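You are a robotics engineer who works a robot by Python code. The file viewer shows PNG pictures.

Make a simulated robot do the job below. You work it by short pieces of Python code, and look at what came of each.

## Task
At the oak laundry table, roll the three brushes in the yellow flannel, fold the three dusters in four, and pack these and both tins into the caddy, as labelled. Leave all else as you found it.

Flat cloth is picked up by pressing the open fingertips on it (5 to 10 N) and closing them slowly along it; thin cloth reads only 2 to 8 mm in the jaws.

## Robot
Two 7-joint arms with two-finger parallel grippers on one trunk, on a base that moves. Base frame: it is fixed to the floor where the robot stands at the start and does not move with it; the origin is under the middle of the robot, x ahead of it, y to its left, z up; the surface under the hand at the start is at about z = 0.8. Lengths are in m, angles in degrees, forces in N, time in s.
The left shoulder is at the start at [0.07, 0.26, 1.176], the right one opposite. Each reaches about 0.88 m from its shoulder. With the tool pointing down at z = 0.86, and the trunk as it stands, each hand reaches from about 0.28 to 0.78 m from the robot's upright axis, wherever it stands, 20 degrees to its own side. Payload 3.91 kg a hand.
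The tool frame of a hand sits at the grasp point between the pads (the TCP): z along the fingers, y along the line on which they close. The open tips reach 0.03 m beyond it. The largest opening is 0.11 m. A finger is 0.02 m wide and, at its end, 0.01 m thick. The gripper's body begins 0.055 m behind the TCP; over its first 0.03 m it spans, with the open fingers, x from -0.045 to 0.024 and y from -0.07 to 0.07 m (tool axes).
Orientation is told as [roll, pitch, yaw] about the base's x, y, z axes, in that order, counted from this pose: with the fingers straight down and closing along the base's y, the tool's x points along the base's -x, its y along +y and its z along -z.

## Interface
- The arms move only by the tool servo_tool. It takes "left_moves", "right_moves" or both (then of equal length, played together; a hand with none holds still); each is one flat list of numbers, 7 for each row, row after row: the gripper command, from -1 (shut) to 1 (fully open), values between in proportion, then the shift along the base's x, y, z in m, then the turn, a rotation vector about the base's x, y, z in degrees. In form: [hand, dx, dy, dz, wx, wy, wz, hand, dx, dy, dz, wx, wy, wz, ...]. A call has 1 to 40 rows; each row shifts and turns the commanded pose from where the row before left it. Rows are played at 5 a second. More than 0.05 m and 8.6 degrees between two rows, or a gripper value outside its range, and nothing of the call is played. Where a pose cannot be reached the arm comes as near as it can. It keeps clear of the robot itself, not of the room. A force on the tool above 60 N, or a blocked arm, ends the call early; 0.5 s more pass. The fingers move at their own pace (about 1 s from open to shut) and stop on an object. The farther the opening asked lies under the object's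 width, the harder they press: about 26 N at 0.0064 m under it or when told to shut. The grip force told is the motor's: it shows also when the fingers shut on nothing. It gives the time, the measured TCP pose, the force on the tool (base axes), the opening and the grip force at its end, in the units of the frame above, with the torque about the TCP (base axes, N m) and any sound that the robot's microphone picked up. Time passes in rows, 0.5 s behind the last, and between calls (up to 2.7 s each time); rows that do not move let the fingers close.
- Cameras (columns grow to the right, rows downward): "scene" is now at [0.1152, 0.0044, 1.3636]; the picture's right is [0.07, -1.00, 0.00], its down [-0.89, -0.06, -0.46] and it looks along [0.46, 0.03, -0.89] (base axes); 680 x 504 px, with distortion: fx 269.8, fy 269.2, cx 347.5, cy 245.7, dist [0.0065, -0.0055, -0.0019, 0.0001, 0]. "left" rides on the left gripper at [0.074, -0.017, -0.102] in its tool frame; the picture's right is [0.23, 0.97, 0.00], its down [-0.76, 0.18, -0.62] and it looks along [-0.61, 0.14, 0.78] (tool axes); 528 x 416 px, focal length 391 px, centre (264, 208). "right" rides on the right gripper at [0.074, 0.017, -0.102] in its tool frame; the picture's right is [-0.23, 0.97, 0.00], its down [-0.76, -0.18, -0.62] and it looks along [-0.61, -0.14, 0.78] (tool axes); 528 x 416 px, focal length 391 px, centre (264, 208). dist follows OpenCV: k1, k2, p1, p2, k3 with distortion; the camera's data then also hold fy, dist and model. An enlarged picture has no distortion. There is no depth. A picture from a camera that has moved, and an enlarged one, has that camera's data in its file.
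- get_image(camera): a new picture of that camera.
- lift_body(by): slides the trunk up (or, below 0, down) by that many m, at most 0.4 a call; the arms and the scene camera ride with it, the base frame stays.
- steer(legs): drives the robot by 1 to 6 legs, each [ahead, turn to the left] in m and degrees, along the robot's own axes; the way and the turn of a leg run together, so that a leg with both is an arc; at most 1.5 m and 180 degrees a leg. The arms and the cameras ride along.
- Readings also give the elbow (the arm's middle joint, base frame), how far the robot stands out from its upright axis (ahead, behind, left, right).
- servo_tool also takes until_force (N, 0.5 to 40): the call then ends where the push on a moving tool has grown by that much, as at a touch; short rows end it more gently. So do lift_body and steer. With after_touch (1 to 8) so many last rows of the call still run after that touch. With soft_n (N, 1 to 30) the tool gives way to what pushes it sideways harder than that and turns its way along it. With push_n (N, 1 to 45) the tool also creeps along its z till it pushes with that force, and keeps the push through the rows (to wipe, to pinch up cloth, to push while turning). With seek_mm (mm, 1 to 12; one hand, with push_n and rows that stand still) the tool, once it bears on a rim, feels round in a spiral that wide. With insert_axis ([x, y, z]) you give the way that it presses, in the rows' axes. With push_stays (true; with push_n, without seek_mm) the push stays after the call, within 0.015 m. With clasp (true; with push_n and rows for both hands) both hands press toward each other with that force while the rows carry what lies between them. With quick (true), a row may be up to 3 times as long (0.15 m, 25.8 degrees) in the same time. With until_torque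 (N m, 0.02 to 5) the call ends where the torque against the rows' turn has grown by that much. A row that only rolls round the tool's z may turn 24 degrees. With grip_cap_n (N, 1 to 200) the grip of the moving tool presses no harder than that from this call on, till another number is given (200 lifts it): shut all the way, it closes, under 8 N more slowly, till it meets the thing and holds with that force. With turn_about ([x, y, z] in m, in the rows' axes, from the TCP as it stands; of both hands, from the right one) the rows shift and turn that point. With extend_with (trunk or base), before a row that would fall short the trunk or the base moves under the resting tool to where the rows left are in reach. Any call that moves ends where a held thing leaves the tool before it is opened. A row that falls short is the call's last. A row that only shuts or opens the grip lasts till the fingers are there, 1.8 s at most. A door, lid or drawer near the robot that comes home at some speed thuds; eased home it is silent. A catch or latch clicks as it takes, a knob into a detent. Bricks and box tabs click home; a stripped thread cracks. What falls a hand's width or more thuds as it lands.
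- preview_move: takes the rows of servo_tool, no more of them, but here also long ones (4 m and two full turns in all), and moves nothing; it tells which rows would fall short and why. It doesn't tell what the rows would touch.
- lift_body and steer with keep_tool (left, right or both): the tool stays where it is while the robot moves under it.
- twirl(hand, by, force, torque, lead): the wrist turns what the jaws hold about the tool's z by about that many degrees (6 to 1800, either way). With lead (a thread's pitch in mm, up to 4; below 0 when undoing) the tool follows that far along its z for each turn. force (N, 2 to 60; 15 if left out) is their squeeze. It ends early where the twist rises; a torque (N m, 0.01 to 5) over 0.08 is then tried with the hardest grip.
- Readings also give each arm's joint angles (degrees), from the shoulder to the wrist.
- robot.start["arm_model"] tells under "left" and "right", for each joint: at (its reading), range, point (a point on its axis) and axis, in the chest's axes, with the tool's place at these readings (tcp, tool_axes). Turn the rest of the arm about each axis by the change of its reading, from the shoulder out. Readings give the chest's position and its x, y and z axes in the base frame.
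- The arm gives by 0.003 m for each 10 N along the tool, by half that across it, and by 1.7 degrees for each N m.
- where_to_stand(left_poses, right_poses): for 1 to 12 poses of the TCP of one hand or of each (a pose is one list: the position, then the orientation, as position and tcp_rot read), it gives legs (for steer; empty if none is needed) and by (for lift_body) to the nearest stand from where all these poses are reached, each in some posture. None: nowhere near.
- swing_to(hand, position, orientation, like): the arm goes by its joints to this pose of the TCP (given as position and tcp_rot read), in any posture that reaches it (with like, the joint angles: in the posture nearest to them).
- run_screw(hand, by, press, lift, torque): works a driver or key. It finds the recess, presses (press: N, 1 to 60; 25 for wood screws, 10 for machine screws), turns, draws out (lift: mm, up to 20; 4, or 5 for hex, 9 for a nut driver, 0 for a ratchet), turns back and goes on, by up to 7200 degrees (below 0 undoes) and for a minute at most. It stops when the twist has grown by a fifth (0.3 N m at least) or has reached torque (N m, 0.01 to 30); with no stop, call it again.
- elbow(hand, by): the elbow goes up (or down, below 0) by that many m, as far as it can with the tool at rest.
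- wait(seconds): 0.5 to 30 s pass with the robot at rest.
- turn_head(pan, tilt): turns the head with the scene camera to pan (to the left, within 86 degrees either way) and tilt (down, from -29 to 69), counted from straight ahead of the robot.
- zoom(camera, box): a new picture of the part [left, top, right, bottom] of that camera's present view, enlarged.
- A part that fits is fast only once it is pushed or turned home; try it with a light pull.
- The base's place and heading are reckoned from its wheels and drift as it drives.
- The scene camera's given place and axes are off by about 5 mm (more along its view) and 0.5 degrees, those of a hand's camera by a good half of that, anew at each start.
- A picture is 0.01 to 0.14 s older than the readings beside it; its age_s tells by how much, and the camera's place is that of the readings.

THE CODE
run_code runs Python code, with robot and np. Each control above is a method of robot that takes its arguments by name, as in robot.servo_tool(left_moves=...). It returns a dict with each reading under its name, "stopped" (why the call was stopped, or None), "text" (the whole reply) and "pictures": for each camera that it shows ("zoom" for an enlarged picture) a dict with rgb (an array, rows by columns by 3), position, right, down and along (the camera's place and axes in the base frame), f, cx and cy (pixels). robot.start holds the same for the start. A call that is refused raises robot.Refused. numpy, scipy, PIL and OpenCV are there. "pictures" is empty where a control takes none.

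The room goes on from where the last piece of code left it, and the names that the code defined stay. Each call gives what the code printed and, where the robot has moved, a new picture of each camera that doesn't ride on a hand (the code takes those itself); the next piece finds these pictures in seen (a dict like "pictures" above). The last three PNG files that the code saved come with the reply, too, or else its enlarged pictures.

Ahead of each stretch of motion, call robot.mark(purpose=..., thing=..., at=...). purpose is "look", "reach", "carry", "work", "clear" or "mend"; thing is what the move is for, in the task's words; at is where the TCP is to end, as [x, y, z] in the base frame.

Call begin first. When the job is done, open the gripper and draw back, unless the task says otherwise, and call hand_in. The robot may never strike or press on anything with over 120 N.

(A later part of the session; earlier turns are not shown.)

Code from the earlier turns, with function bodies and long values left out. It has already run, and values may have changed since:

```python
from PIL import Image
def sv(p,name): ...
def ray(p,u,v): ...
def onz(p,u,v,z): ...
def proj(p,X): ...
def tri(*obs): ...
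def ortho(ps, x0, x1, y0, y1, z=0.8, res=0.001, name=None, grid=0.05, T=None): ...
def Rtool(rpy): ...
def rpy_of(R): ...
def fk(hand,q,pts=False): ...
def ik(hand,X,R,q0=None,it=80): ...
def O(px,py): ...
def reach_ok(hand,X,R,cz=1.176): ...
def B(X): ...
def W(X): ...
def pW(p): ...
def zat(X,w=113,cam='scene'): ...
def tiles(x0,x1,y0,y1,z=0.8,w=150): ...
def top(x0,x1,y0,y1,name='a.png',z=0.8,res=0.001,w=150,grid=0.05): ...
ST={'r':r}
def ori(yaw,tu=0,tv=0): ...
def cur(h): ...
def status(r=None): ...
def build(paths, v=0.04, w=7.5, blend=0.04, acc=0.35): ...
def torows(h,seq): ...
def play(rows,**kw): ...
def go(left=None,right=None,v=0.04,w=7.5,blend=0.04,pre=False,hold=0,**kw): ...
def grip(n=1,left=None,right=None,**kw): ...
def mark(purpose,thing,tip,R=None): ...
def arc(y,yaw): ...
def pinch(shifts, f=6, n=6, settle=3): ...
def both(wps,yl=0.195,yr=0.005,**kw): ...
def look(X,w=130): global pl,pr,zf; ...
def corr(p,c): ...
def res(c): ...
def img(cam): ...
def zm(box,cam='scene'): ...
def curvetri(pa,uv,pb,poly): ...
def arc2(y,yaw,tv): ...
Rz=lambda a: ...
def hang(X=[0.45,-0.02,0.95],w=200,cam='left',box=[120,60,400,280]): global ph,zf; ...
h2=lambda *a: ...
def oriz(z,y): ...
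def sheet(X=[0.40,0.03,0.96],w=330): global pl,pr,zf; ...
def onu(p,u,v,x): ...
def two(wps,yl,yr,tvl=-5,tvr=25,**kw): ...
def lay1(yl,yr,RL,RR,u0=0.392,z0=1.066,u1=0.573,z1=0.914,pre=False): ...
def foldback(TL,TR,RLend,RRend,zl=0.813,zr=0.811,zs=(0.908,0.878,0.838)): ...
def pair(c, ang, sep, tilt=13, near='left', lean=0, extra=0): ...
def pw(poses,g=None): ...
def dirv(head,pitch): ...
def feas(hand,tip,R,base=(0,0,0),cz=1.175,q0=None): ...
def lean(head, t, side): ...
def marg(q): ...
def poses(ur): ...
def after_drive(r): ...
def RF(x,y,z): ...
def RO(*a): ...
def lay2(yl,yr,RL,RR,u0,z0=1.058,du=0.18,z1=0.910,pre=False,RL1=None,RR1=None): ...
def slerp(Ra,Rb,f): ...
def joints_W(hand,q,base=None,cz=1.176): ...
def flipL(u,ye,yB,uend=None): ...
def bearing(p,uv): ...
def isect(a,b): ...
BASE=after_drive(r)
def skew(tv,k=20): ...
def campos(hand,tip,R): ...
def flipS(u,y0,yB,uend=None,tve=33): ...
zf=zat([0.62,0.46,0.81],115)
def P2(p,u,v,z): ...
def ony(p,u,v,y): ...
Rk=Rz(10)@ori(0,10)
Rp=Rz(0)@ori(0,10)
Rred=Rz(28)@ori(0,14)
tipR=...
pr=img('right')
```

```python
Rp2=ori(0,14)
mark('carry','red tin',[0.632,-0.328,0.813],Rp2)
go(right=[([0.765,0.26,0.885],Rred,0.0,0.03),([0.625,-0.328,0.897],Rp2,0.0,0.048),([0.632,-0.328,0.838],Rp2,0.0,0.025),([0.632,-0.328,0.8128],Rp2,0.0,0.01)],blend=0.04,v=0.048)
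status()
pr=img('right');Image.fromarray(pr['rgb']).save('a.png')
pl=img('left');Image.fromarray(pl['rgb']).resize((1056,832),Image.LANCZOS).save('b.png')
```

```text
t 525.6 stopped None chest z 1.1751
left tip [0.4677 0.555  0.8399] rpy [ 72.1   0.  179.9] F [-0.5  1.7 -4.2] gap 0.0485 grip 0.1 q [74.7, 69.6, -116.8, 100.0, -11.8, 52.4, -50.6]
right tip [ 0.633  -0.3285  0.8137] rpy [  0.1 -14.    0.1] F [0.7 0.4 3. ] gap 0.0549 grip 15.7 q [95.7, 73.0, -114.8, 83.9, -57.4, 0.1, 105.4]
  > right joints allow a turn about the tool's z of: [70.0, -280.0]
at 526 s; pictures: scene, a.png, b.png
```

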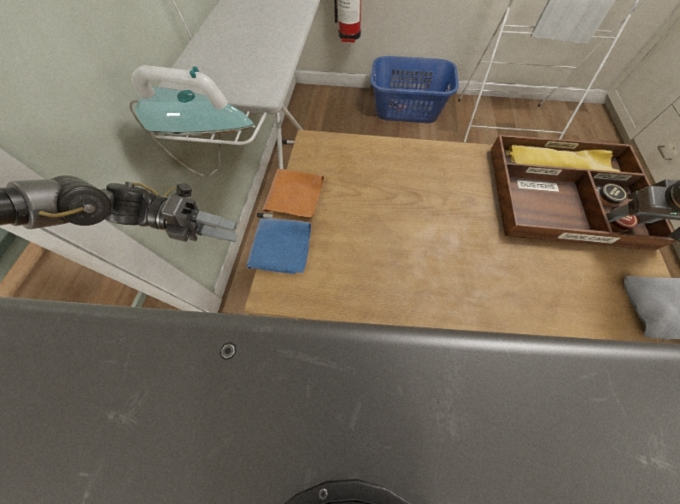

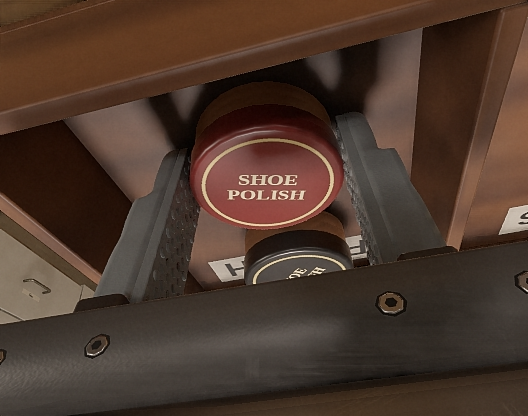

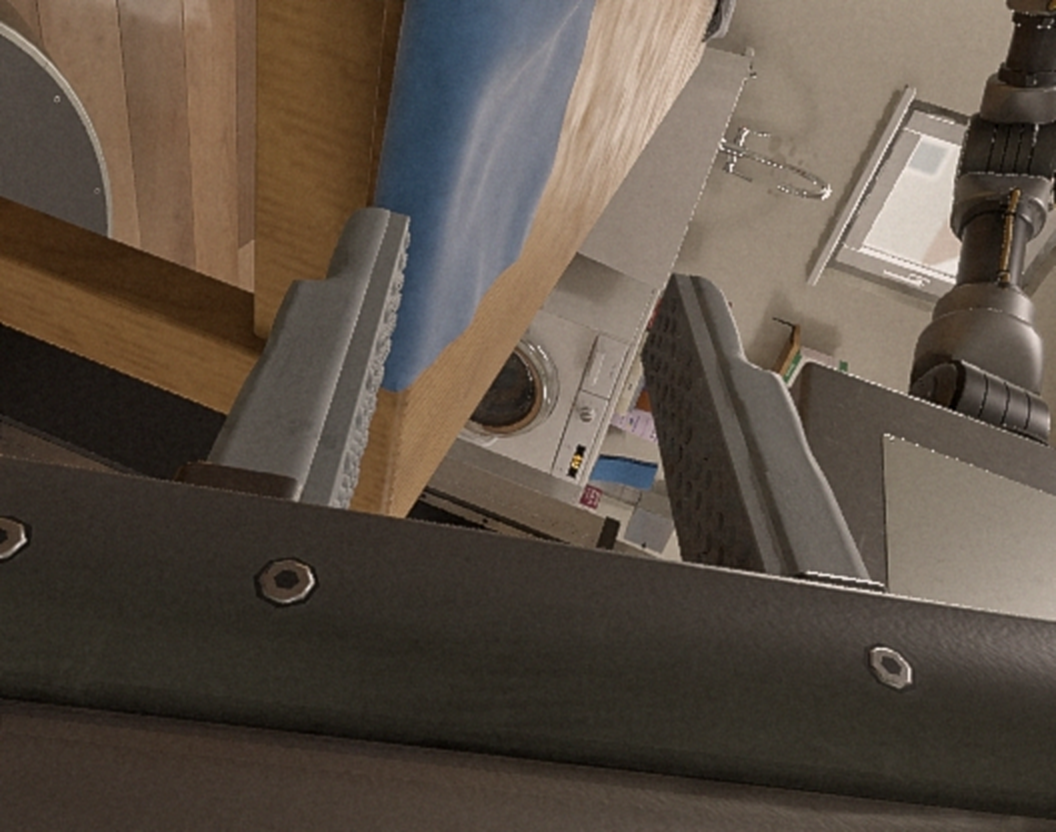

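```python
print(ST['r']['stands out'],ST['r']['robot x, y, heading'],ST['r']['trunk travel left (down, up)'])
qL=ST['r']['left_joint angles']
def RL(head,a,k=0):
    # left hand, tool heading 'head' (deg, W), lean a from vertical, same grip frame as skew()
    return Rz(head+90)@skew(-a,k)
for h in(-10,-18,-25,-32,-40):
    b=(BASE[0],BASE[1],h);q=qL;print('heading',h)
    for nm,tip,R in [('blue pre',[0.468,0.55,0.80],RL(-90,82)),('blue',[0.468,0.506,0.795],RL(-90,82)),('org pre',[0.622,0.55,0.80],RL(-90,82,20)),('org',[0.622,0.506,0.795],RL(-90,82,20)),
        ('y start',[0.66,-0.275,0.935],RL(-90,65)),('y mid',[0.66,-0.19,0.87],RL(-90,50)),('y end',[0.66,-0.125,0.82],RL(-90,35)),
        ('u start',[0.76,-0.16,0.94],RL(0,55,20)),('u end',[0.62,-0.16,0.828],RL(0,35,20)),('u start0',[0.76,-0.16,0.94],RL(0,45,0)),('u end0',[0.62,-0.16,0.828],RL(0,35,0))]:
        q,e=feas('left',tip,R,b,1.176,q);print('  ',nm,q,e,marg(q),joints_W('left',q,b)[3].round(2))
```

```text
[0.52, 0.28, 0.68, 0.68] [0.0699, 0.2159, -16.1] [-0.686, 0.254]
heading -10
   blue pre [  48.   78. -115.   93.   24.   62.  -43.] 0.0 51 [0.34 0.84 1.1 ]
   blue [  50.   76. -116.   98.   21.   55.  -46.] 0.0001 46 [0.35 0.83 1.09]
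   org pre [  42.   70. -102.   81.   39.   49.  -22.] 0.0 45 [0.36 0.81 1.05]
   org [  45.   68. -104.   86.   36.   42.  -27.] 0.0001 48 [0.37 0.81 1.05]
   y start [ 77. -22. -90.  37. -21.  14. -20.] 0.0757 1 [0.5  0.27 1.1 ]
   y mid [  83.  -22. -115.   37.  -19.   22.   -0.] 0.0412 1 [0.5  0.27 1.12]
   y end [  85.  -22. -122.   39.  -29.   25.    1.] 0.0349 1 [0.51 0.27 1.13]
   u start [ 68. -22. -74.  54. -17. -89.   6.] 0.1733 1 [0.49 0.27 1.06]
   u end [ 49. -22. -75.  65.   9. -97. -16.] 0.1779 1 [0.43 0.28 0.96]
   u start0 [ 66. -22. -62.  51. -22. -75.   3.] 0.1223 1 [0.49 0.27 1.05]
   u end0 [ 51. -22. -67.  63. -24. -83.  12.] 0.116 1 [0.44 0.28 0.97]
heading -18
   blue pre [  40.   82. -123.   93.   48.   61.  -35.] 0.0001 36 [0.39 0.81 1.11]
   blue [  45.   81. -125.   99.   39.   55.  -42.] 0.0003 45 [0.39 0.81 1.1 ]
   org pre [  38.   75. -112.   80.   61.   45.  -13.] 0.0 23 [0.41 0.79 1.07]
   org [  42.   74. -115.   87.   54.   39.  -21.] 0.0002 30 [0.42 0.79 1.07]
   y start [  80.  -22. -103.   26.  -13.   22.   -6.] 0.0266 1 [0.5  0.21 1.11]
   y mid [  82.  -17. -108.   33.  -24.   20.   -6.] 0.0001 6 [0.52 0.23 1.12]
   y end [  84.  -15. -113.   39.  -36.   19.   -5.] 0.0 8 [0.53 0.24 1.13]
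   u start [ 68. -22. -71.  46.   2. -93. -10.] 0.1263 1 [0.49 0.21 1.06]
   u end [  52.  -22.  -64.   59.   -9. -101.   -2.] 0.133 1 [0.45 0.23 0.98]
   u start0 [ 67. -22. -55.  45. -10. -81. -10.] 0.0736 1 [0.49 0.22 1.06]
   u end0 [ 50. -22. -64.  59.  -1. -88.  -9.] 0.0705 1 [0.44 0.23 0.97]
heading -25
   blue pre [  31.   80. -132.   87.   77.   57.  -23.] 0.0 7 [0.44 0.78 1.09]
   blue [  40.   81. -136.   97.   62.   53.  -35.] 0.0 22 [0.45 0.77 1.1 ]
   org pre [  32.   76. -122.   75.   82.   38.   -5.] 0.0 2 [0.46 0.76 1.07]
   org [  38.   76. -125.   85.   73.   35.  -15.] 0.0 11 [0.47 0.76 1.07]
   y start [  82.  -14. -110.   32.   -7.   19.    3.] 0.0001 9 [0.53 0.19 1.12]
   y mid [  86.   -3. -114.   54.  -17.   11.    5.] 0.0002 20 [0.58 0.25 1.14]
   y end [  89.   -3. -119.   58.  -28.   12.    7.] 0.0 20 [0.58 0.25 1.15]
   u start [ 72. -22. -66.  36. -14. -94.   4.] 0.0855 1 [0.49 0.16 1.08]
   u end [  55.  -22.  -65.   51.   10. -103.  -16.] 0.0921 1 [0.45 0.18 0.99]
   u start0 [ 70. -22. -53.  36.  -4. -82. -13.] 0.0291 1 [0.49 0.17 1.08]
   u end0 [ 55. -22. -56.  51. -20. -91.   9.] 0.029 1 [0.45 0.18 0.99]
heading -32
   blue pre [-25.  80. -79.  84.  83.  59. -21.] 0.0 1 [0.45 0.76 1.09]
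   blue [-19.  82. -82.  95.  67.  55. -35.] 0.0 17 [0.46 0.76 1.1 ]
   org pre [-21.  77. -68.  75.  82.  43.  -6.] 0.0001 2 [0.45 0.75 1.07]
   org [-16.  79. -70.  85.  72.  39. -17.] 0.0001 12 [0.46 0.75 1.08]
   y start [ 70.  -1. -65.  47. -32.  -2. -34.] 0.0001 22 [0.57 0.21 1.06]
   y mid [ 68.   8. -67.  61. -46. -12. -27.] 0.0 31 [0.6  0.26 1.05]
   y end [ 69.  10. -70.  62. -58. -16. -22.] 0.0002 26 [0.61 0.27 1.05]
   u start [ 73. -22. -67.  26.   7. -93. -13.] 0.0479 1 [0.48 0.11 1.09]
   u end [  58.  -22.  -54.   42.  -11. -104.    2.] 0.0509 1 [0.45 0.13 1.01]
   u start0 [ 73. -17. -51.  34. -12. -84.  -5.] 0.0002 6 [0.51 0.13 1.09]
   u end0 [ 56. -19. -53.  51. -12. -95.   3.] 0.0 4 [0.46 0.15 1.  ]
heading -40
   blue pre [-63.  68. -37.  80.  82.  66. -18.] 0.0002 2 [0.43 0.75 1.08]
   blue [-58.  74. -46.  91.  73.  59. -32.] 0.0 11 [0.47 0.74 1.09]
   org pre [-56.  68. -29.  73.  81.  50.  -4.] 0.0 3 [0.44 0.74 1.07]
   org [-53.  72. -34.  83.  75.  43. -15.] 0.0001 9 [0.47 0.73 1.08]
   y start [ 61.  10. -48.  62. -39. -15. -39.] 0.0003 33 [0.6  0.22 1.01]
   y mid [ 59.  17. -49.  72. -53. -23. -30.] 0.0 31 [0.62 0.26 1.  ]
   y end [ 60.  20. -52.  73. -67. -27. -22.] 0.0 17 [0.63 0.27 1.01]
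   u start [ 78. -22. -63.   4.   0. -87.  -5.] 0.023 -11 [0.46 0.06 1.12]
   u end [  63.  -22.  -50.   28.   -5. -103.   -0.] 0.0049 1 [0.44 0.07 1.04]
   u start0 [ 66.  -3. -48.  55. -12. -96.  -6.] 0.0002 19 [0.55 0.14 1.04]
   u end0 [  51.   -8.  -50.   65.   -9. -103.    1.] 0.0 12 [0.49 0.15 0.96]
at 526 s; pictures: none, as the robot has not moved
```

```python
pl=img('left');zb_=zat([0.47,0.51,0.80],70)
for nm,uv in dict(lower_top=(405,2),lower_mid=(380,190),corner=(400,390),corner2=(385,385)).items():
    print(nm,[ony(pl,uv[0]/2,uv[1]/2,y).round(4) for y in(0.505,0.515,0.522,0.528)])
for nm,uv in dict(edge1=(403,400),edge2=(392,510)).items():
    print(nm,P2(pl,*uv,0.8).round(4))
Image.fromarray(zb_['rgb']).resize((1360,1014),Image.LANCZOS).save('a.png')
ortho(zb_,0.38,0.56,0.44,0.56,z=0.80,res=0.00025,name='b.png',grid=0.01)
p2=zm([120,0,340,220],'left');Image.fromarray(p2['rgb']).resize((p2['rgb'].shape[1]*2,p2['rgb'].shape[0]*2),Image.LANCZOS).save('c.png')
```

```text
lower_top [array([0.5005, 0.505 , 0.7866]), array([0.5029, 0.515 , 0.7909]), array([0.5045, 0.522 , 0.794 ]), array([0.5059, 0.528 , 0.7965])]
lower_mid [array([0.4553, 0.505 , 0.786 ]), array([0.4602, 0.515 , 0.7903]), array([0.4636, 0.522 , 0.7934]), array([0.4665, 0.528 , 0.796 ])]
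corner [array([0.3954, 0.505 , 0.8   ]), array([0.4036, 0.515 , 0.8036]), array([0.4093, 0.522 , 0.8061]), array([0.4142, 0.528 , 0.8082])]
corner2 [array([0.395, 0.505, 0.795]), array([0.4032, 0.515 , 0.7989]), array([0.409 , 0.522 , 0.8016]), array([0.4139, 0.528 , 0.8039])]
edge1 [0.3885 0.5007 0.8   ]
edge2 [0.3311 0.4928 0.8   ]
at 526 s; pictures: a.png, b.png, c.png
```

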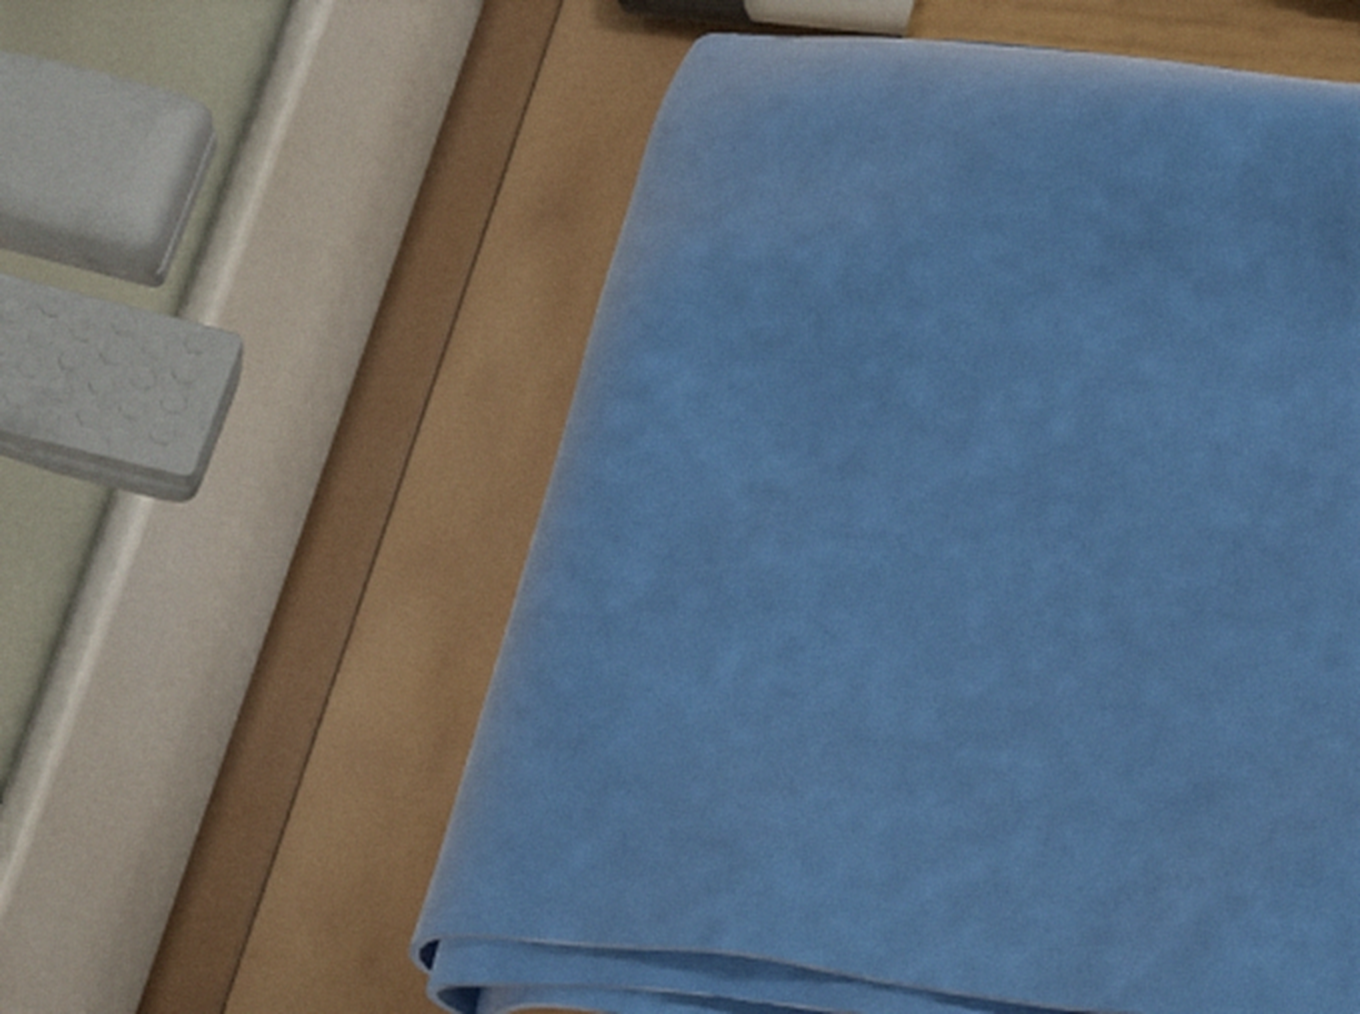

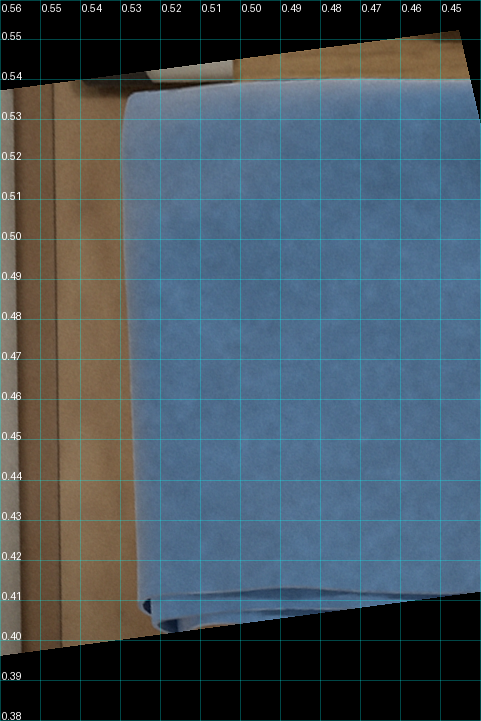

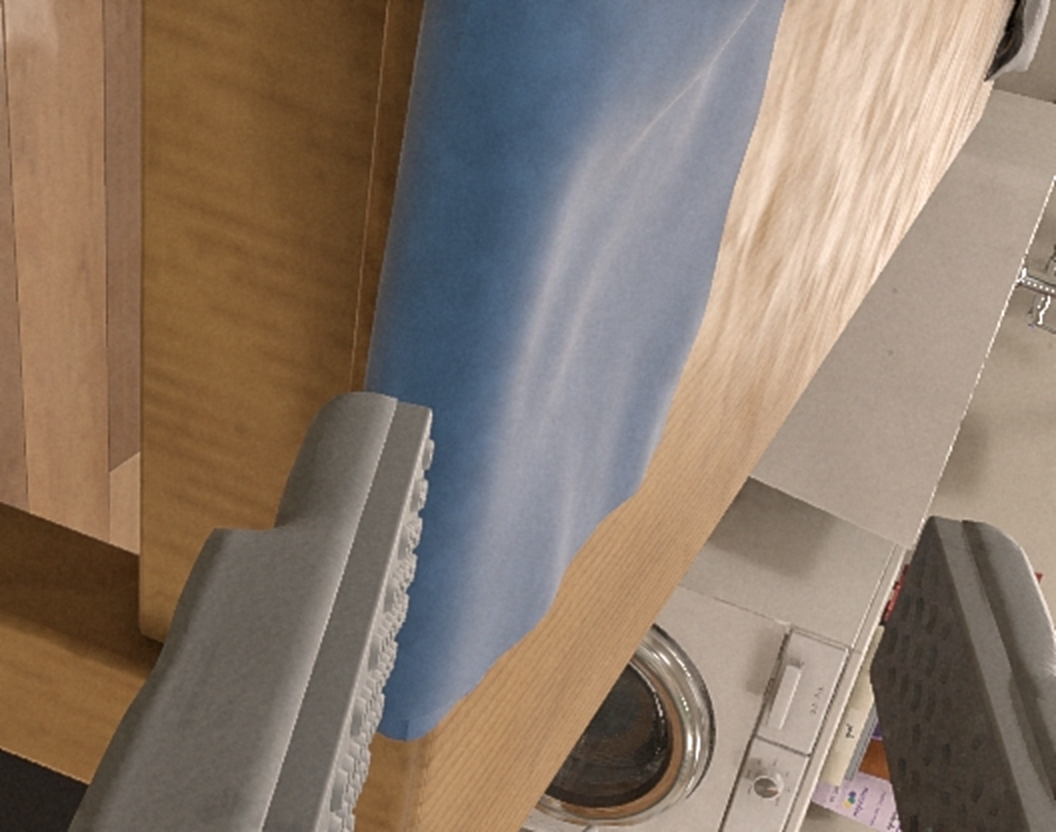

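```python
mark('clear','red tin',[0.60,-0.31,0.93],Rp2)
grip(1,right=0.072)
Rb=RL(-90,82)
go(right=[([0.622,-0.328,0.87],Rp2,0.074,0.03),([0.55,-0.24,0.95],ori(25,8),0.06)],
   left=[([0.471,0.553,0.815],RL(-90,78),0.05),([0.472,0.545,0.802],Rb,0.05)],blend=0.025)
mark('reach','blue duster',[0.472,0.506,0.802],Rb)
go(left=[([0.472,0.5062,0.8015],Rb,0.046,0.012)],until_force=4)
status()
pl=img('left');Image.fromarray(pl['rgb']).resize((1056,832),Image.LANCZOS).save('b.png')
sv(zat([0.47,0.5,0.8],110),'a.png')
```

```text
t 530.5 stopped None chest z 1.1752
left tip [0.4725 0.5057 0.8018] rpy [ 82.3   0.2 179.9] F [-0.3  1.8 -4.3] gap 0.0454 grip 0.2 q [58.5, 61.0, -110.0, 92.6, 2.6, 56.6, -47.1]
right tip [ 0.5509 -0.2406  0.9503] rpy [-3.6 -7.2 25.2] F [ 0.1 -0.1  1. ] gap 0.0591 grip 0.0 q [129.9, 75.1, -124.9, 114.0, -83.7, 4.9, 105.6]
  > left joints allow a turn about the tool's z of: [140.0, -250.0]
at 531 s; pictures: scene, b.png, a.png
```

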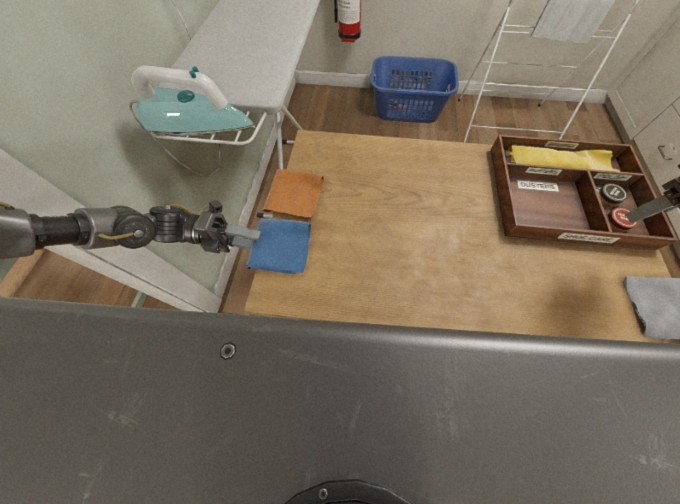

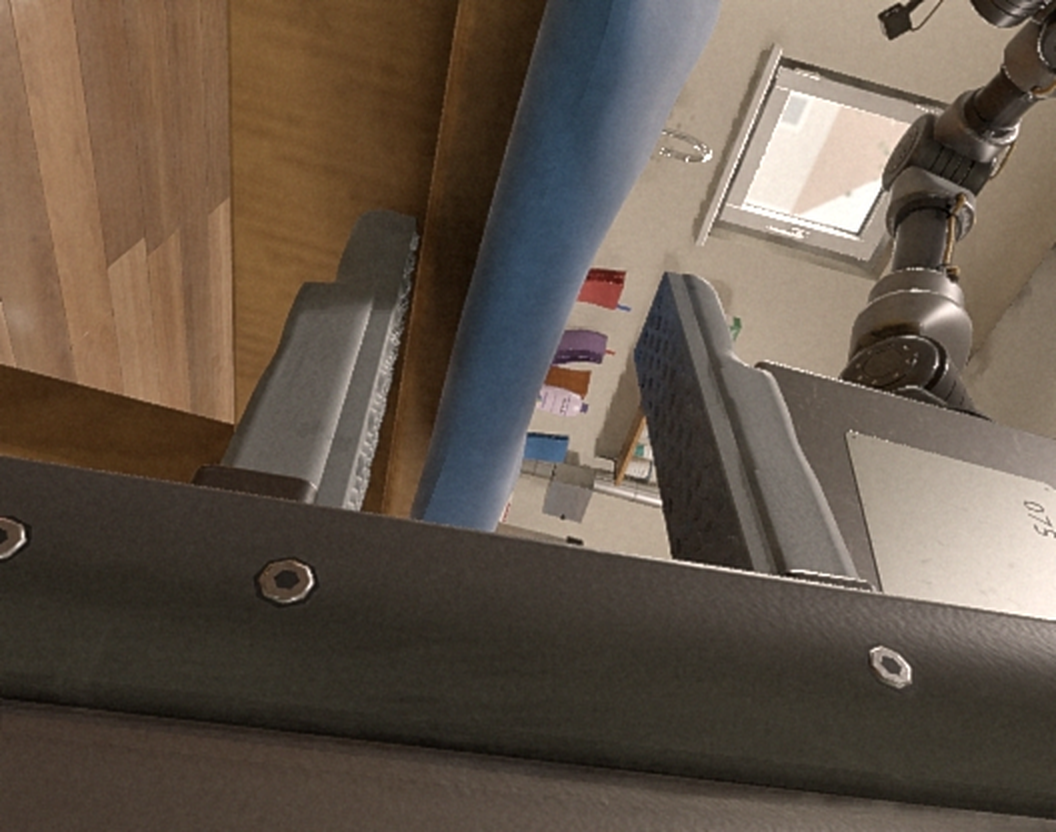

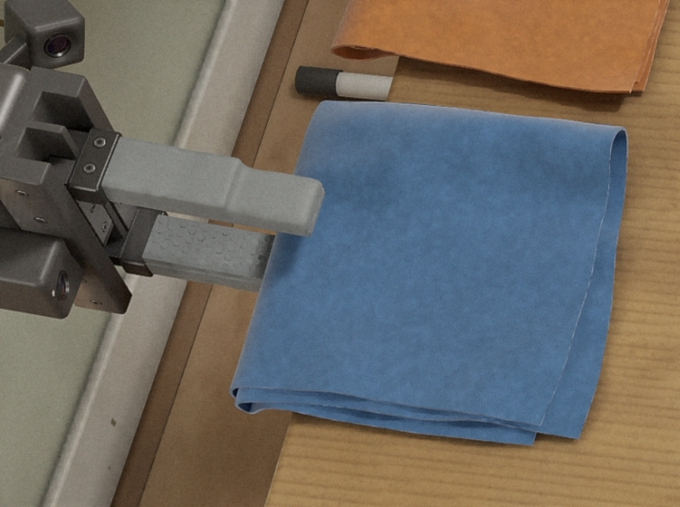

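```python
grip(4,left=0.0,grip_cap_n=200)
status()
g=ST['r']['left_finger_gap']
if 0.003<g<0.012:
    mark('carry','blue duster',[0.655,-0.125,0.82],RL(-90,35))
    go(left=[([0.472,0.505,0.84],RL(-90,80),0.0,0.014),([0.476,0.475,0.91],RL(-90,70),0.0,0.02),([0.49,0.44,0.955],RL(-90,62),0.0,0.02)],blend=0.03)
    status()
```

```text
t 536.9 stopped None chest z 1.1752
left tip [0.4724 0.506  0.8016] rpy [ 82.4   0.2 179.9] F [-0.   1.8 -2.9] gap 0.0047 grip 3.2 q [58.4, 61.0, -109.8, 92.5, 2.6, 56.8, -47.1]
right tip [ 0.5507 -0.2406  0.9504] rpy [-3.6 -7.2 25.2] F [-0.1 -0.1  0.9] gap 0.0591 grip 0.0 q [129.9, 75.1, -124.9, 114.0, -83.7, 4.9, 105.6]
  > left joints allow a turn about the tool's z of: [140.0, -250.0]
t 539.8 stopped None chest z 1.1755
left tip [0.4897 0.4406 0.9546] rpy [  61.6    0.  -179.8] F [-0.8  1.8 -3.9] gap 0.0044 grip 2.9 q [88.6, 65.3, -104.5, 123.1, -25.1, 26.5, -28.1]
right tip [ 0.5508 -0.2405  0.9504] rpy [-3.6 -7.2 25.2] F [-0.2 -0.2  0.9] gap 0.0591 grip 0.1 q [129.8, 75.1, -124.9, 114.0, -83.7, 4.9, 105.6]
  > left joints allow a turn about the tool's z of: [140.0, -200.0]
at 540 s; pictures: scene
```

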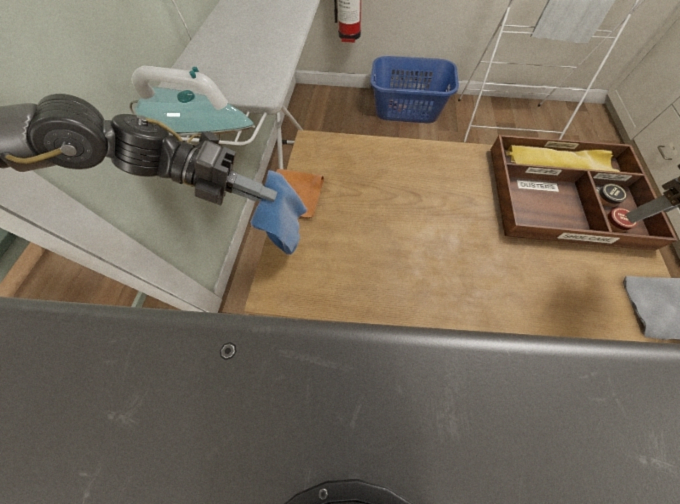

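```python
X,_=cur('left');hang(X-[0,0,0.05],150,'left',[100,0,430,260])
```

```text
at 541 s; pictures: a.png, b.png
```

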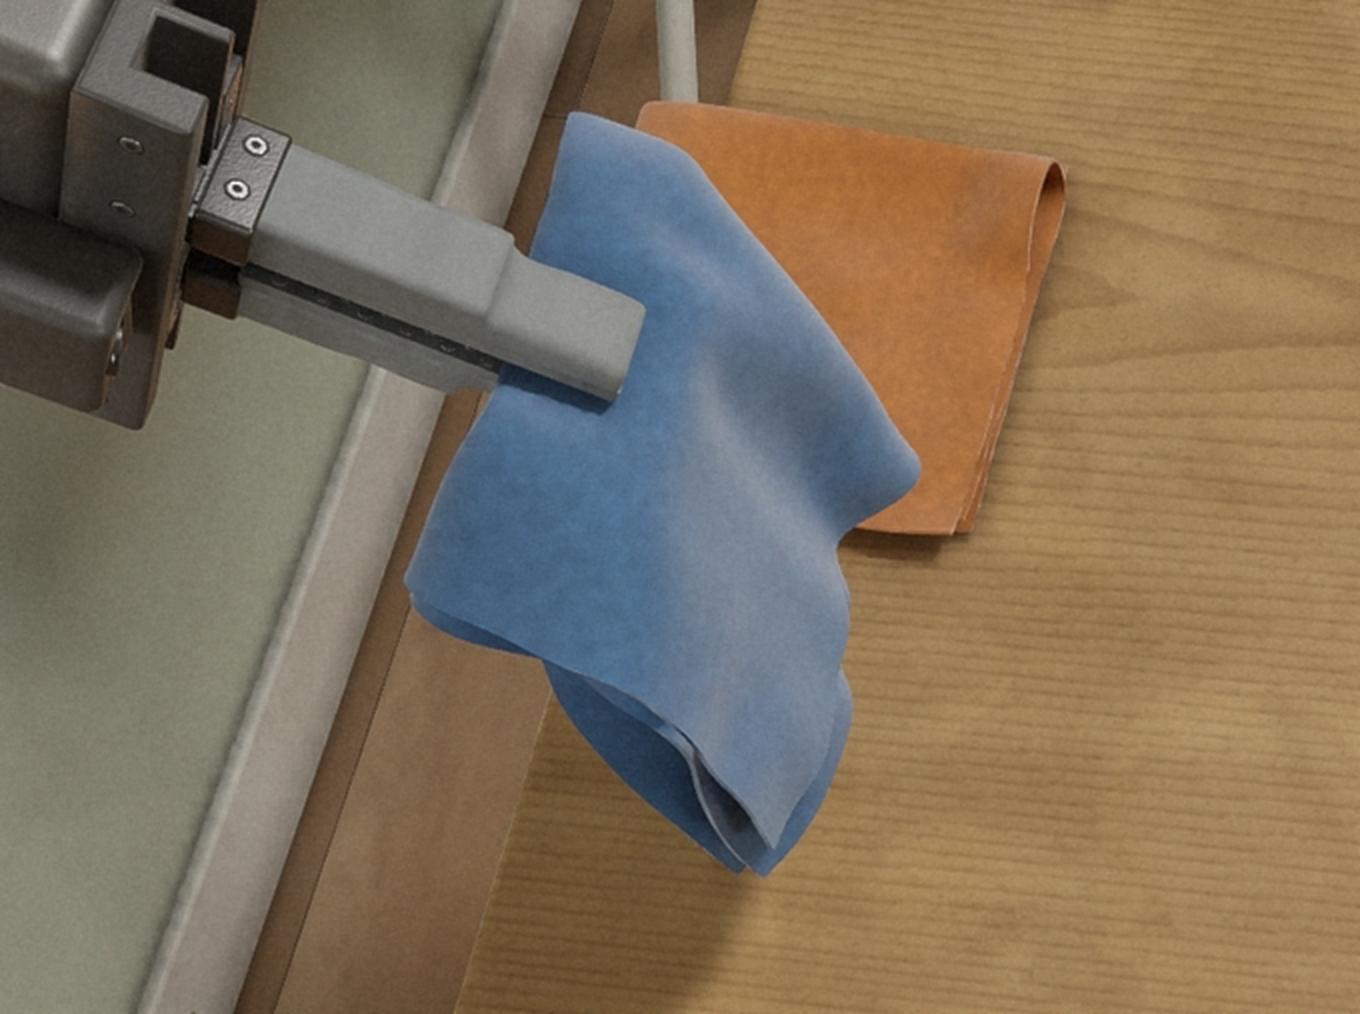

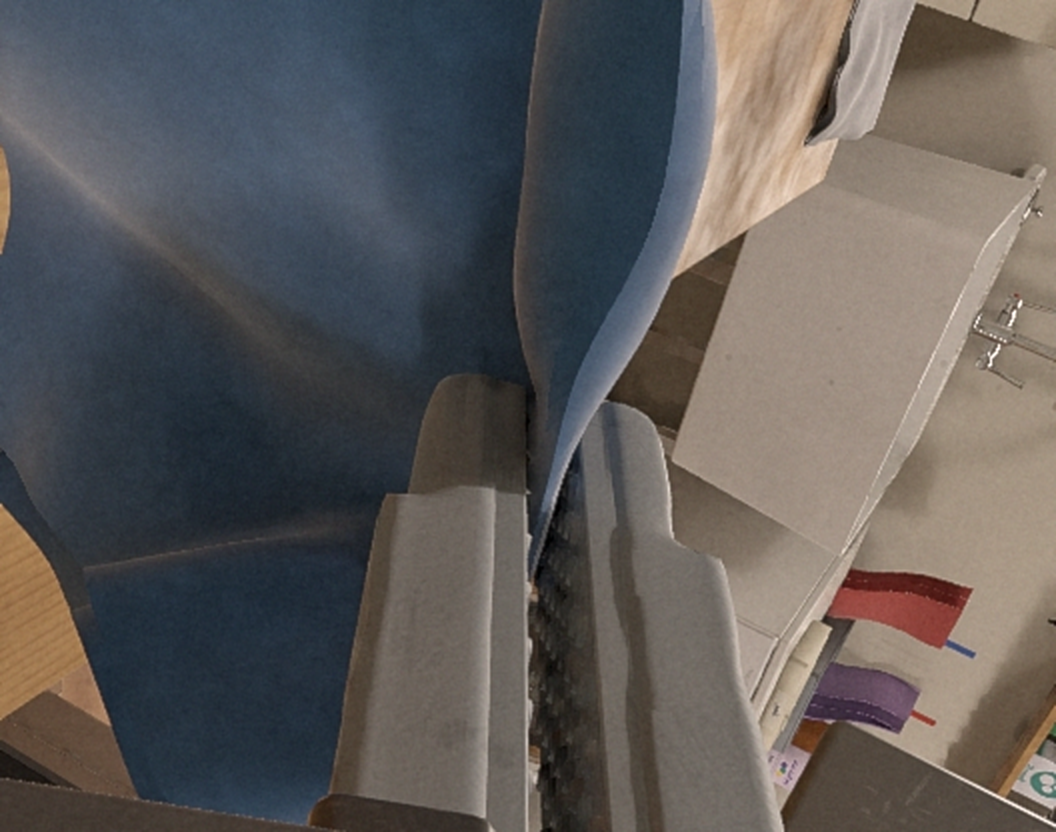

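```python
X,_=cur('left')
def onsph(p,u,v,C,r):
    o,d=ray(p,u/2,v/2);b=d@(C-o);D=b*b-((C-o)@(C-o)-r*r)
    return [(o+d*(b+s*np.sqrt(max(D,0)))-C).round(3) for s in(-1,1)]
for nm,uv,r in (('far open',(920,470),0.12),('near open',(765,875),0.125),('near open top',(775,848),0.118),('mid open',(845,590),0.105),('far fold',(572,115),0.064),('near fold',(408,580),0.066)):
    print(nm,onsph(zf,*uv,X,r))
q=ST['r']['left_joint angles']
for h in(-21,-24):
    b=(BASE[0],BASE[1],h);q=ST['r']['left_joint angles'];print(h)
    for nm,tip,R in [('a',[0.62,0.0,0.97],RL(-90,60)),('start',[0.658,-0.22,0.95],RL(-90,58)),('mid',[0.658,-0.18,0.88],RL(-90,50)),('end',[0.658,-0.125,0.82],RL(-90,36)),('org up',[0.60,0.45,0.92],RL(-90,55,20)),('org pre',[0.615,0.545,0.80],RL(-90,80,20)),('org',[0.622,0.506,0.80],RL(-90,80,20))]:
        q,e=feas('left',tip,R,b,1.176,q);print('  ',nm,q,e,marg(q),joints_W('left',q,b)[3].round(2))
```

```text
far open [array([-0.059, -0.084,  0.063]), array([ 0.051, -0.038, -0.102])]
near open [array([-0.111, -0.057,  0.003]), array([-0.063, -0.024, -0.105])]
near open top [array([-0.104, -0.056, -0.001]), array([-0.059, -0.027, -0.098])]
mid open [array([-0.07 , -0.069,  0.038]), array([ 0.013, -0.027, -0.101])]
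far fold [array([ 0.011, -0.003,  0.063]), array([0.058, 0.025, 0.009])]
near fold [array([-0.061,  0.025,  0.008]), array([-0.039,  0.044, -0.03 ])]
-21
   a [ 88.  29. -99. 104. -21.  -7.  -1.] 0.0 40 [0.63 0.49 1.16]
   start [  86.  -10. -101.   46.  -22.   13.   -3.] 0.0001 13 [0.55 0.24 1.14]
   mid [  84.   -7. -105.   49.  -25.   12.   -4.] 0.0001 16 [0.56 0.26 1.13]
   end [  84.   -8. -111.   49.  -35.   13.   -3.] 0.0 15 [0.56 0.26 1.13]
   org up [  85.  101. -110.  131.  -16.    6.  -36.] 0.0003 13 [0.34 0.83 1.17]
   org pre [  52.   75. -141.   81.   75.   36.  -11.] 0.0 9 [0.45 0.77 1.09]
   org [  58.   74. -143.   88.   68.   33.  -17.] 0.0002 16 [0.46 0.77 1.09]
-24
   a [ 88.  33. -99. 108. -20.  -9.  -0.] 0.0 36 [0.64 0.48 1.16]
   start [  86.   -4. -100.   53.  -22.    9.   -2.] 0.0 19 [0.58 0.25 1.14]
   mid [  84.   -2. -104.   55.  -25.    8.   -3.] 0.0001 21 [0.58 0.26 1.13]
   end [  85.   -2. -109.   55.  -35.    9.   -1.] 0.0002 21 [0.58 0.26 1.13]
   org up [  83.  106. -110.  132.  -15.    7.  -38.] 0.0001 12 [0.34 0.83 1.17]
   org pre [  48.   75. -143.   79.   82.   34.   -9.] 0.0 2 [0.47 0.76 1.08]
   org [  56.   75. -145.   87.   74.   31.  -16.] 0.0002 10 [0.48 0.75 1.09]
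at 541 s; pictures: none, as the robot has not moved
```

```python
BASE=after_drive(robot.steer(legs=[[0,-26]]))
status()
T=tiles(0.5,0.9,-0.46,0.05,0.83,130)
ortho(T,0.52,0.90,-0.45,0.05,z=0.848,res=0.0005,name='a.png')
s=img('scene');Image.fromarray(s['rgb']).resize((1360,1008),Image.LANCZOS).save('b.png')
```

```text
base [0.09  0.246 1.175] heading -22.0 stopped None
t 542.8 stopped None chest z 1.1755
left tip [0.5337 0.2454 0.9547] rpy [ 61.6   0.  154.2] F [-0.1  1.7 -3.7] gap 0.0044 grip 3.0 q [88.5, 65.3, -104.5, 123.1, -25.1, 26.5, -28.1]
right tip [ 0.2903 -0.3929  0.9499] rpy [-3.6 -7.2 -0.7] F [-0.2 -0.4  1. ] gap 0.0591 grip 0.1 q [129.7, 75.2, -124.8, 114.2, -83.7, 4.8, 105.7]
at 544 s; pictures: scene, a.png, b.png
```

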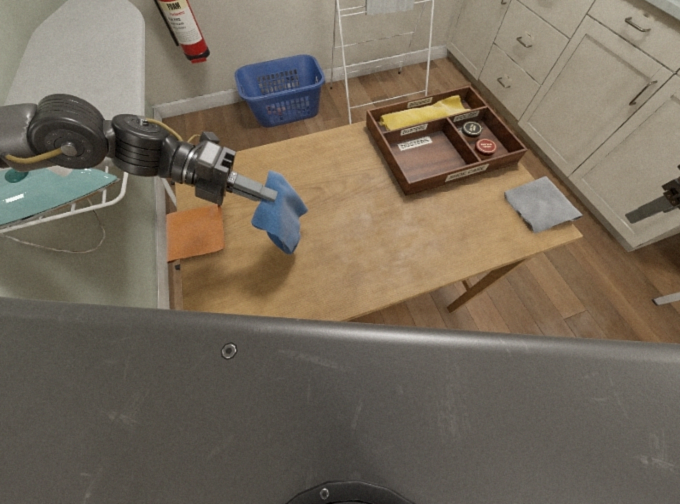

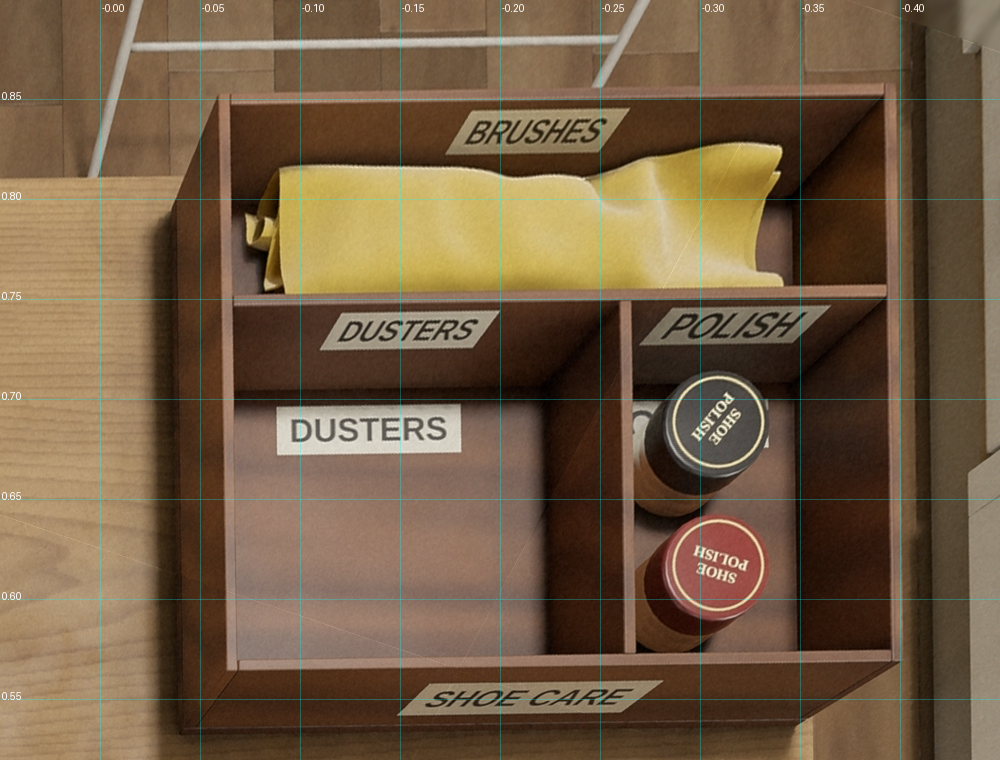

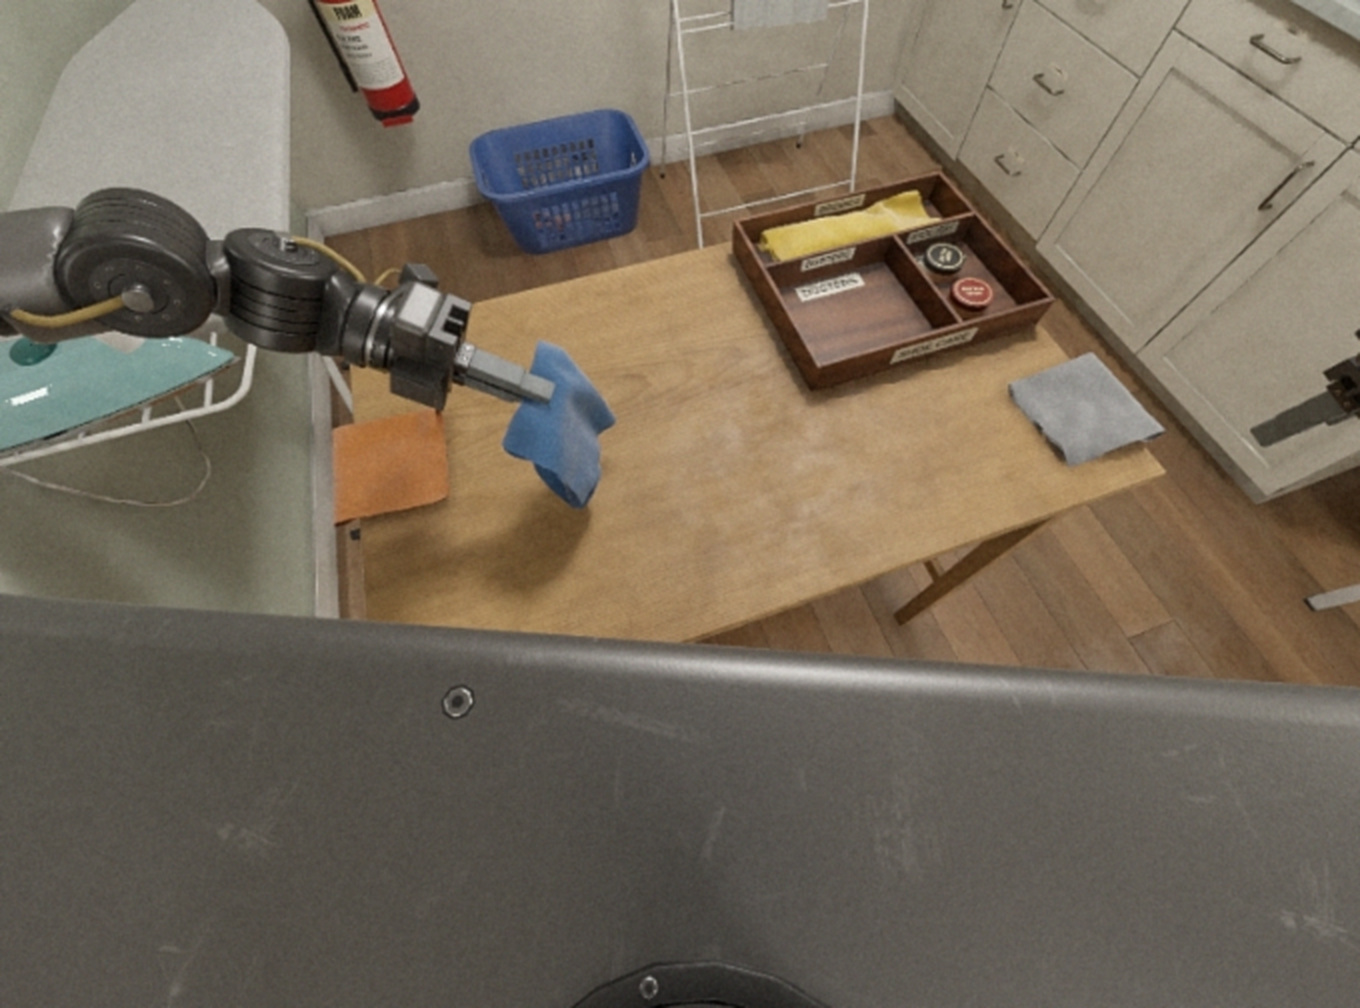

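```python
p0=[([0.61,0.02,0.975],RL(-98,62),0.0),([0.66,-0.268,0.968],RL(-90,62),0.0)]
go(left=p0+[([0.66,-0.262,0.92],RL(-90,62),0.0),([0.66,-0.19,0.868],RL(-90,58),0.0),([0.66,-0.15,0.838],RL(-90,46),0.0),([0.66,-0.125,0.82],RL(-90,36),0.0)],pre=True)
q=ST['r']['left_joint angles']
for tip,R in [([0.61,0.02,0.975],RL(-98,62)),([0.66,-0.268,0.968],RL(-90,62)),([0.66,-0.262,0.92],RL(-90,62)),([0.66,-0.19,0.868],RL(-90,58))]:
    q,e=feas('left',tip,R,BASE,1.176,q);print(q,e,marg(q))
def lowpts(tip,R,g=0.005):
    # clearance of lower finger and gripper body over the caddy's left wall top (y=-0.064,z=0.848)
    out=[]
    for s in(1,-1):
        for pt in([0,s*(g/2+0.0155),-0.028],[0,s*(g/2+0.0155),-0.085],[0,s*0.07,-0.085],[0,s*0.07,-0.115]):
            out.append(np.array(tip)+R@np.array(pt))
    out=np.array(out);return out[out[:,2].argsort()[:4]][:,1:].round(3).tolist()
for tip,a in (([0.66,-0.262,0.92],62),([0.66,-0.19,0.868],58),([0.66,-0.19,0.868],48),([0.66,-0.15,0.838],46),([0.66,-0.15,0.838],38),([0.66,-0.125,0.82],36),([0.66,-0.125,0.82],32)):
    print(tip,a,lowpts(tip,RL(-90,a)))
```

```text
21 rows: every row is in reach
[ 87.  34. -99. 105. -19.   2.  -7.] 0.0 39
[  85.  -19. -101.   26.  -19.   22.   -5.] 0.0001 4
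[  80.  -21. -103.   21.  -16.   24.   -7.] 0.0001 2
[  78.   -4. -100.   50.  -18.    9.  -10.] 0.0 19
[0.66, -0.262, 0.92] 62 [[-0.154, 0.898], [-0.128, 0.912], [-0.229, 0.917], [-0.178, 0.944]]
[0.66, -0.19, 0.868] 58 [[-0.081, 0.854], [-0.157, 0.868], [-0.055, 0.87], [-0.108, 0.898]]
[0.66, -0.19, 0.868] 48 [[-0.08, 0.873], [-0.157, 0.873], [-0.058, 0.893], [-0.181, 0.9]]
[0.66, -0.15, 0.838] 46 [[-0.117, 0.845], [-0.04, 0.847], [-0.019, 0.868], [-0.142, 0.87]]
[0.66, -0.15, 0.838] 38 [[-0.119, 0.849], [-0.043, 0.862], [-0.147, 0.871], [-0.024, 0.886]]
[0.66, -0.125, 0.82] 36 [[-0.094, 0.832], [-0.018, 0.848], [-0.123, 0.853], [-0.001, 0.872]]
[0.66, -0.125, 0.82] 32 [[-0.095, 0.834], [-0.125, 0.853], [-0.021, 0.855], [-0.005, 0.88]]
at 544 s; pictures: scene
```

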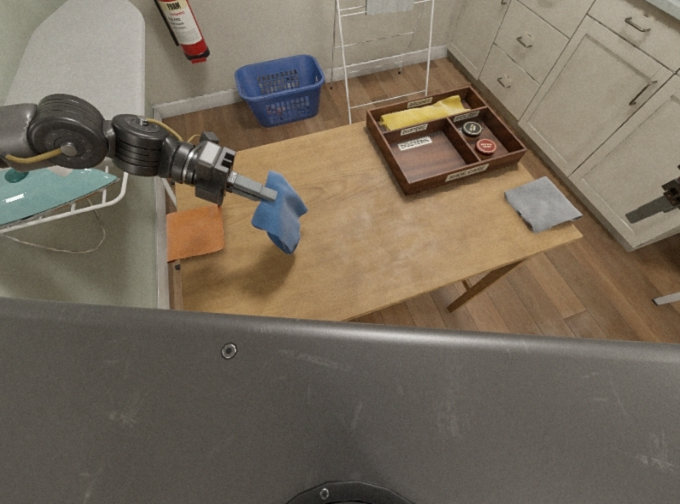

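```python
go(left=[([0.61,0.02,0.978],RL(-98,62),0.0),([0.66,-0.264,0.968],RL(-90,62),0.0)],v=0.036,blend=0.08)
status()
```

```text
t 547.9 stopped None chest z 1.1735
left tip [ 0.6608 -0.2636  0.968 ] rpy [ 61.9  -0.2 179.9] F [-0.2  1.6 -3.9] gap 0.0044 grip 2.9 q [84.9, -17.9, -98.8, 28.4, -20.8, 20.6, -6.4]
right tip [ 0.2909 -0.3926  0.95  ] rpy [-3.6 -7.2 -0.7] F [-0.1  0.1  1. ] gap 0.0591 grip 0.1 q [129.9, 75.2, -124.7, 114.2, -84.0, 5.0, 105.7]
  > left joints allow a turn about the tool's z of: [210.0, -210.0]
at 548 s; pictures: scene
```

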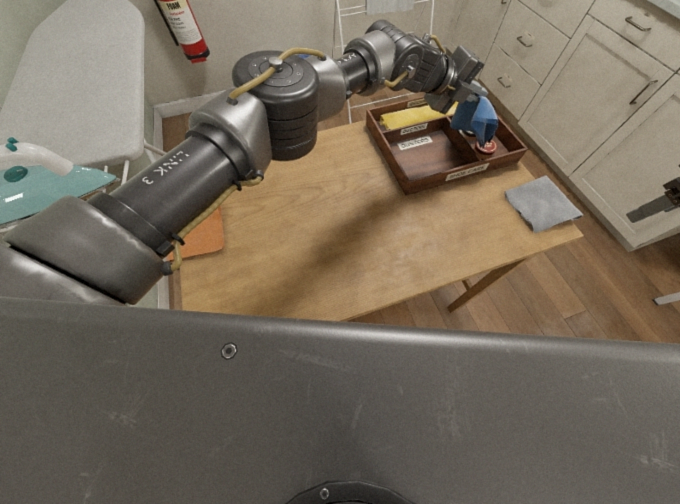

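```python
X,_=cur('left');zf=zat(X-[0,-0.03,0.08],120);Image.fromarray(zf['rgb']).resize((1360,1014),Image.LANCZOS).save('a.png')
pl=img('left');Image.fromarray(pl['rgb']).resize((1056,832),Image.LANCZOS).save('b.png')
```

```text
at 549 s; pictures: a.png, b.png
```

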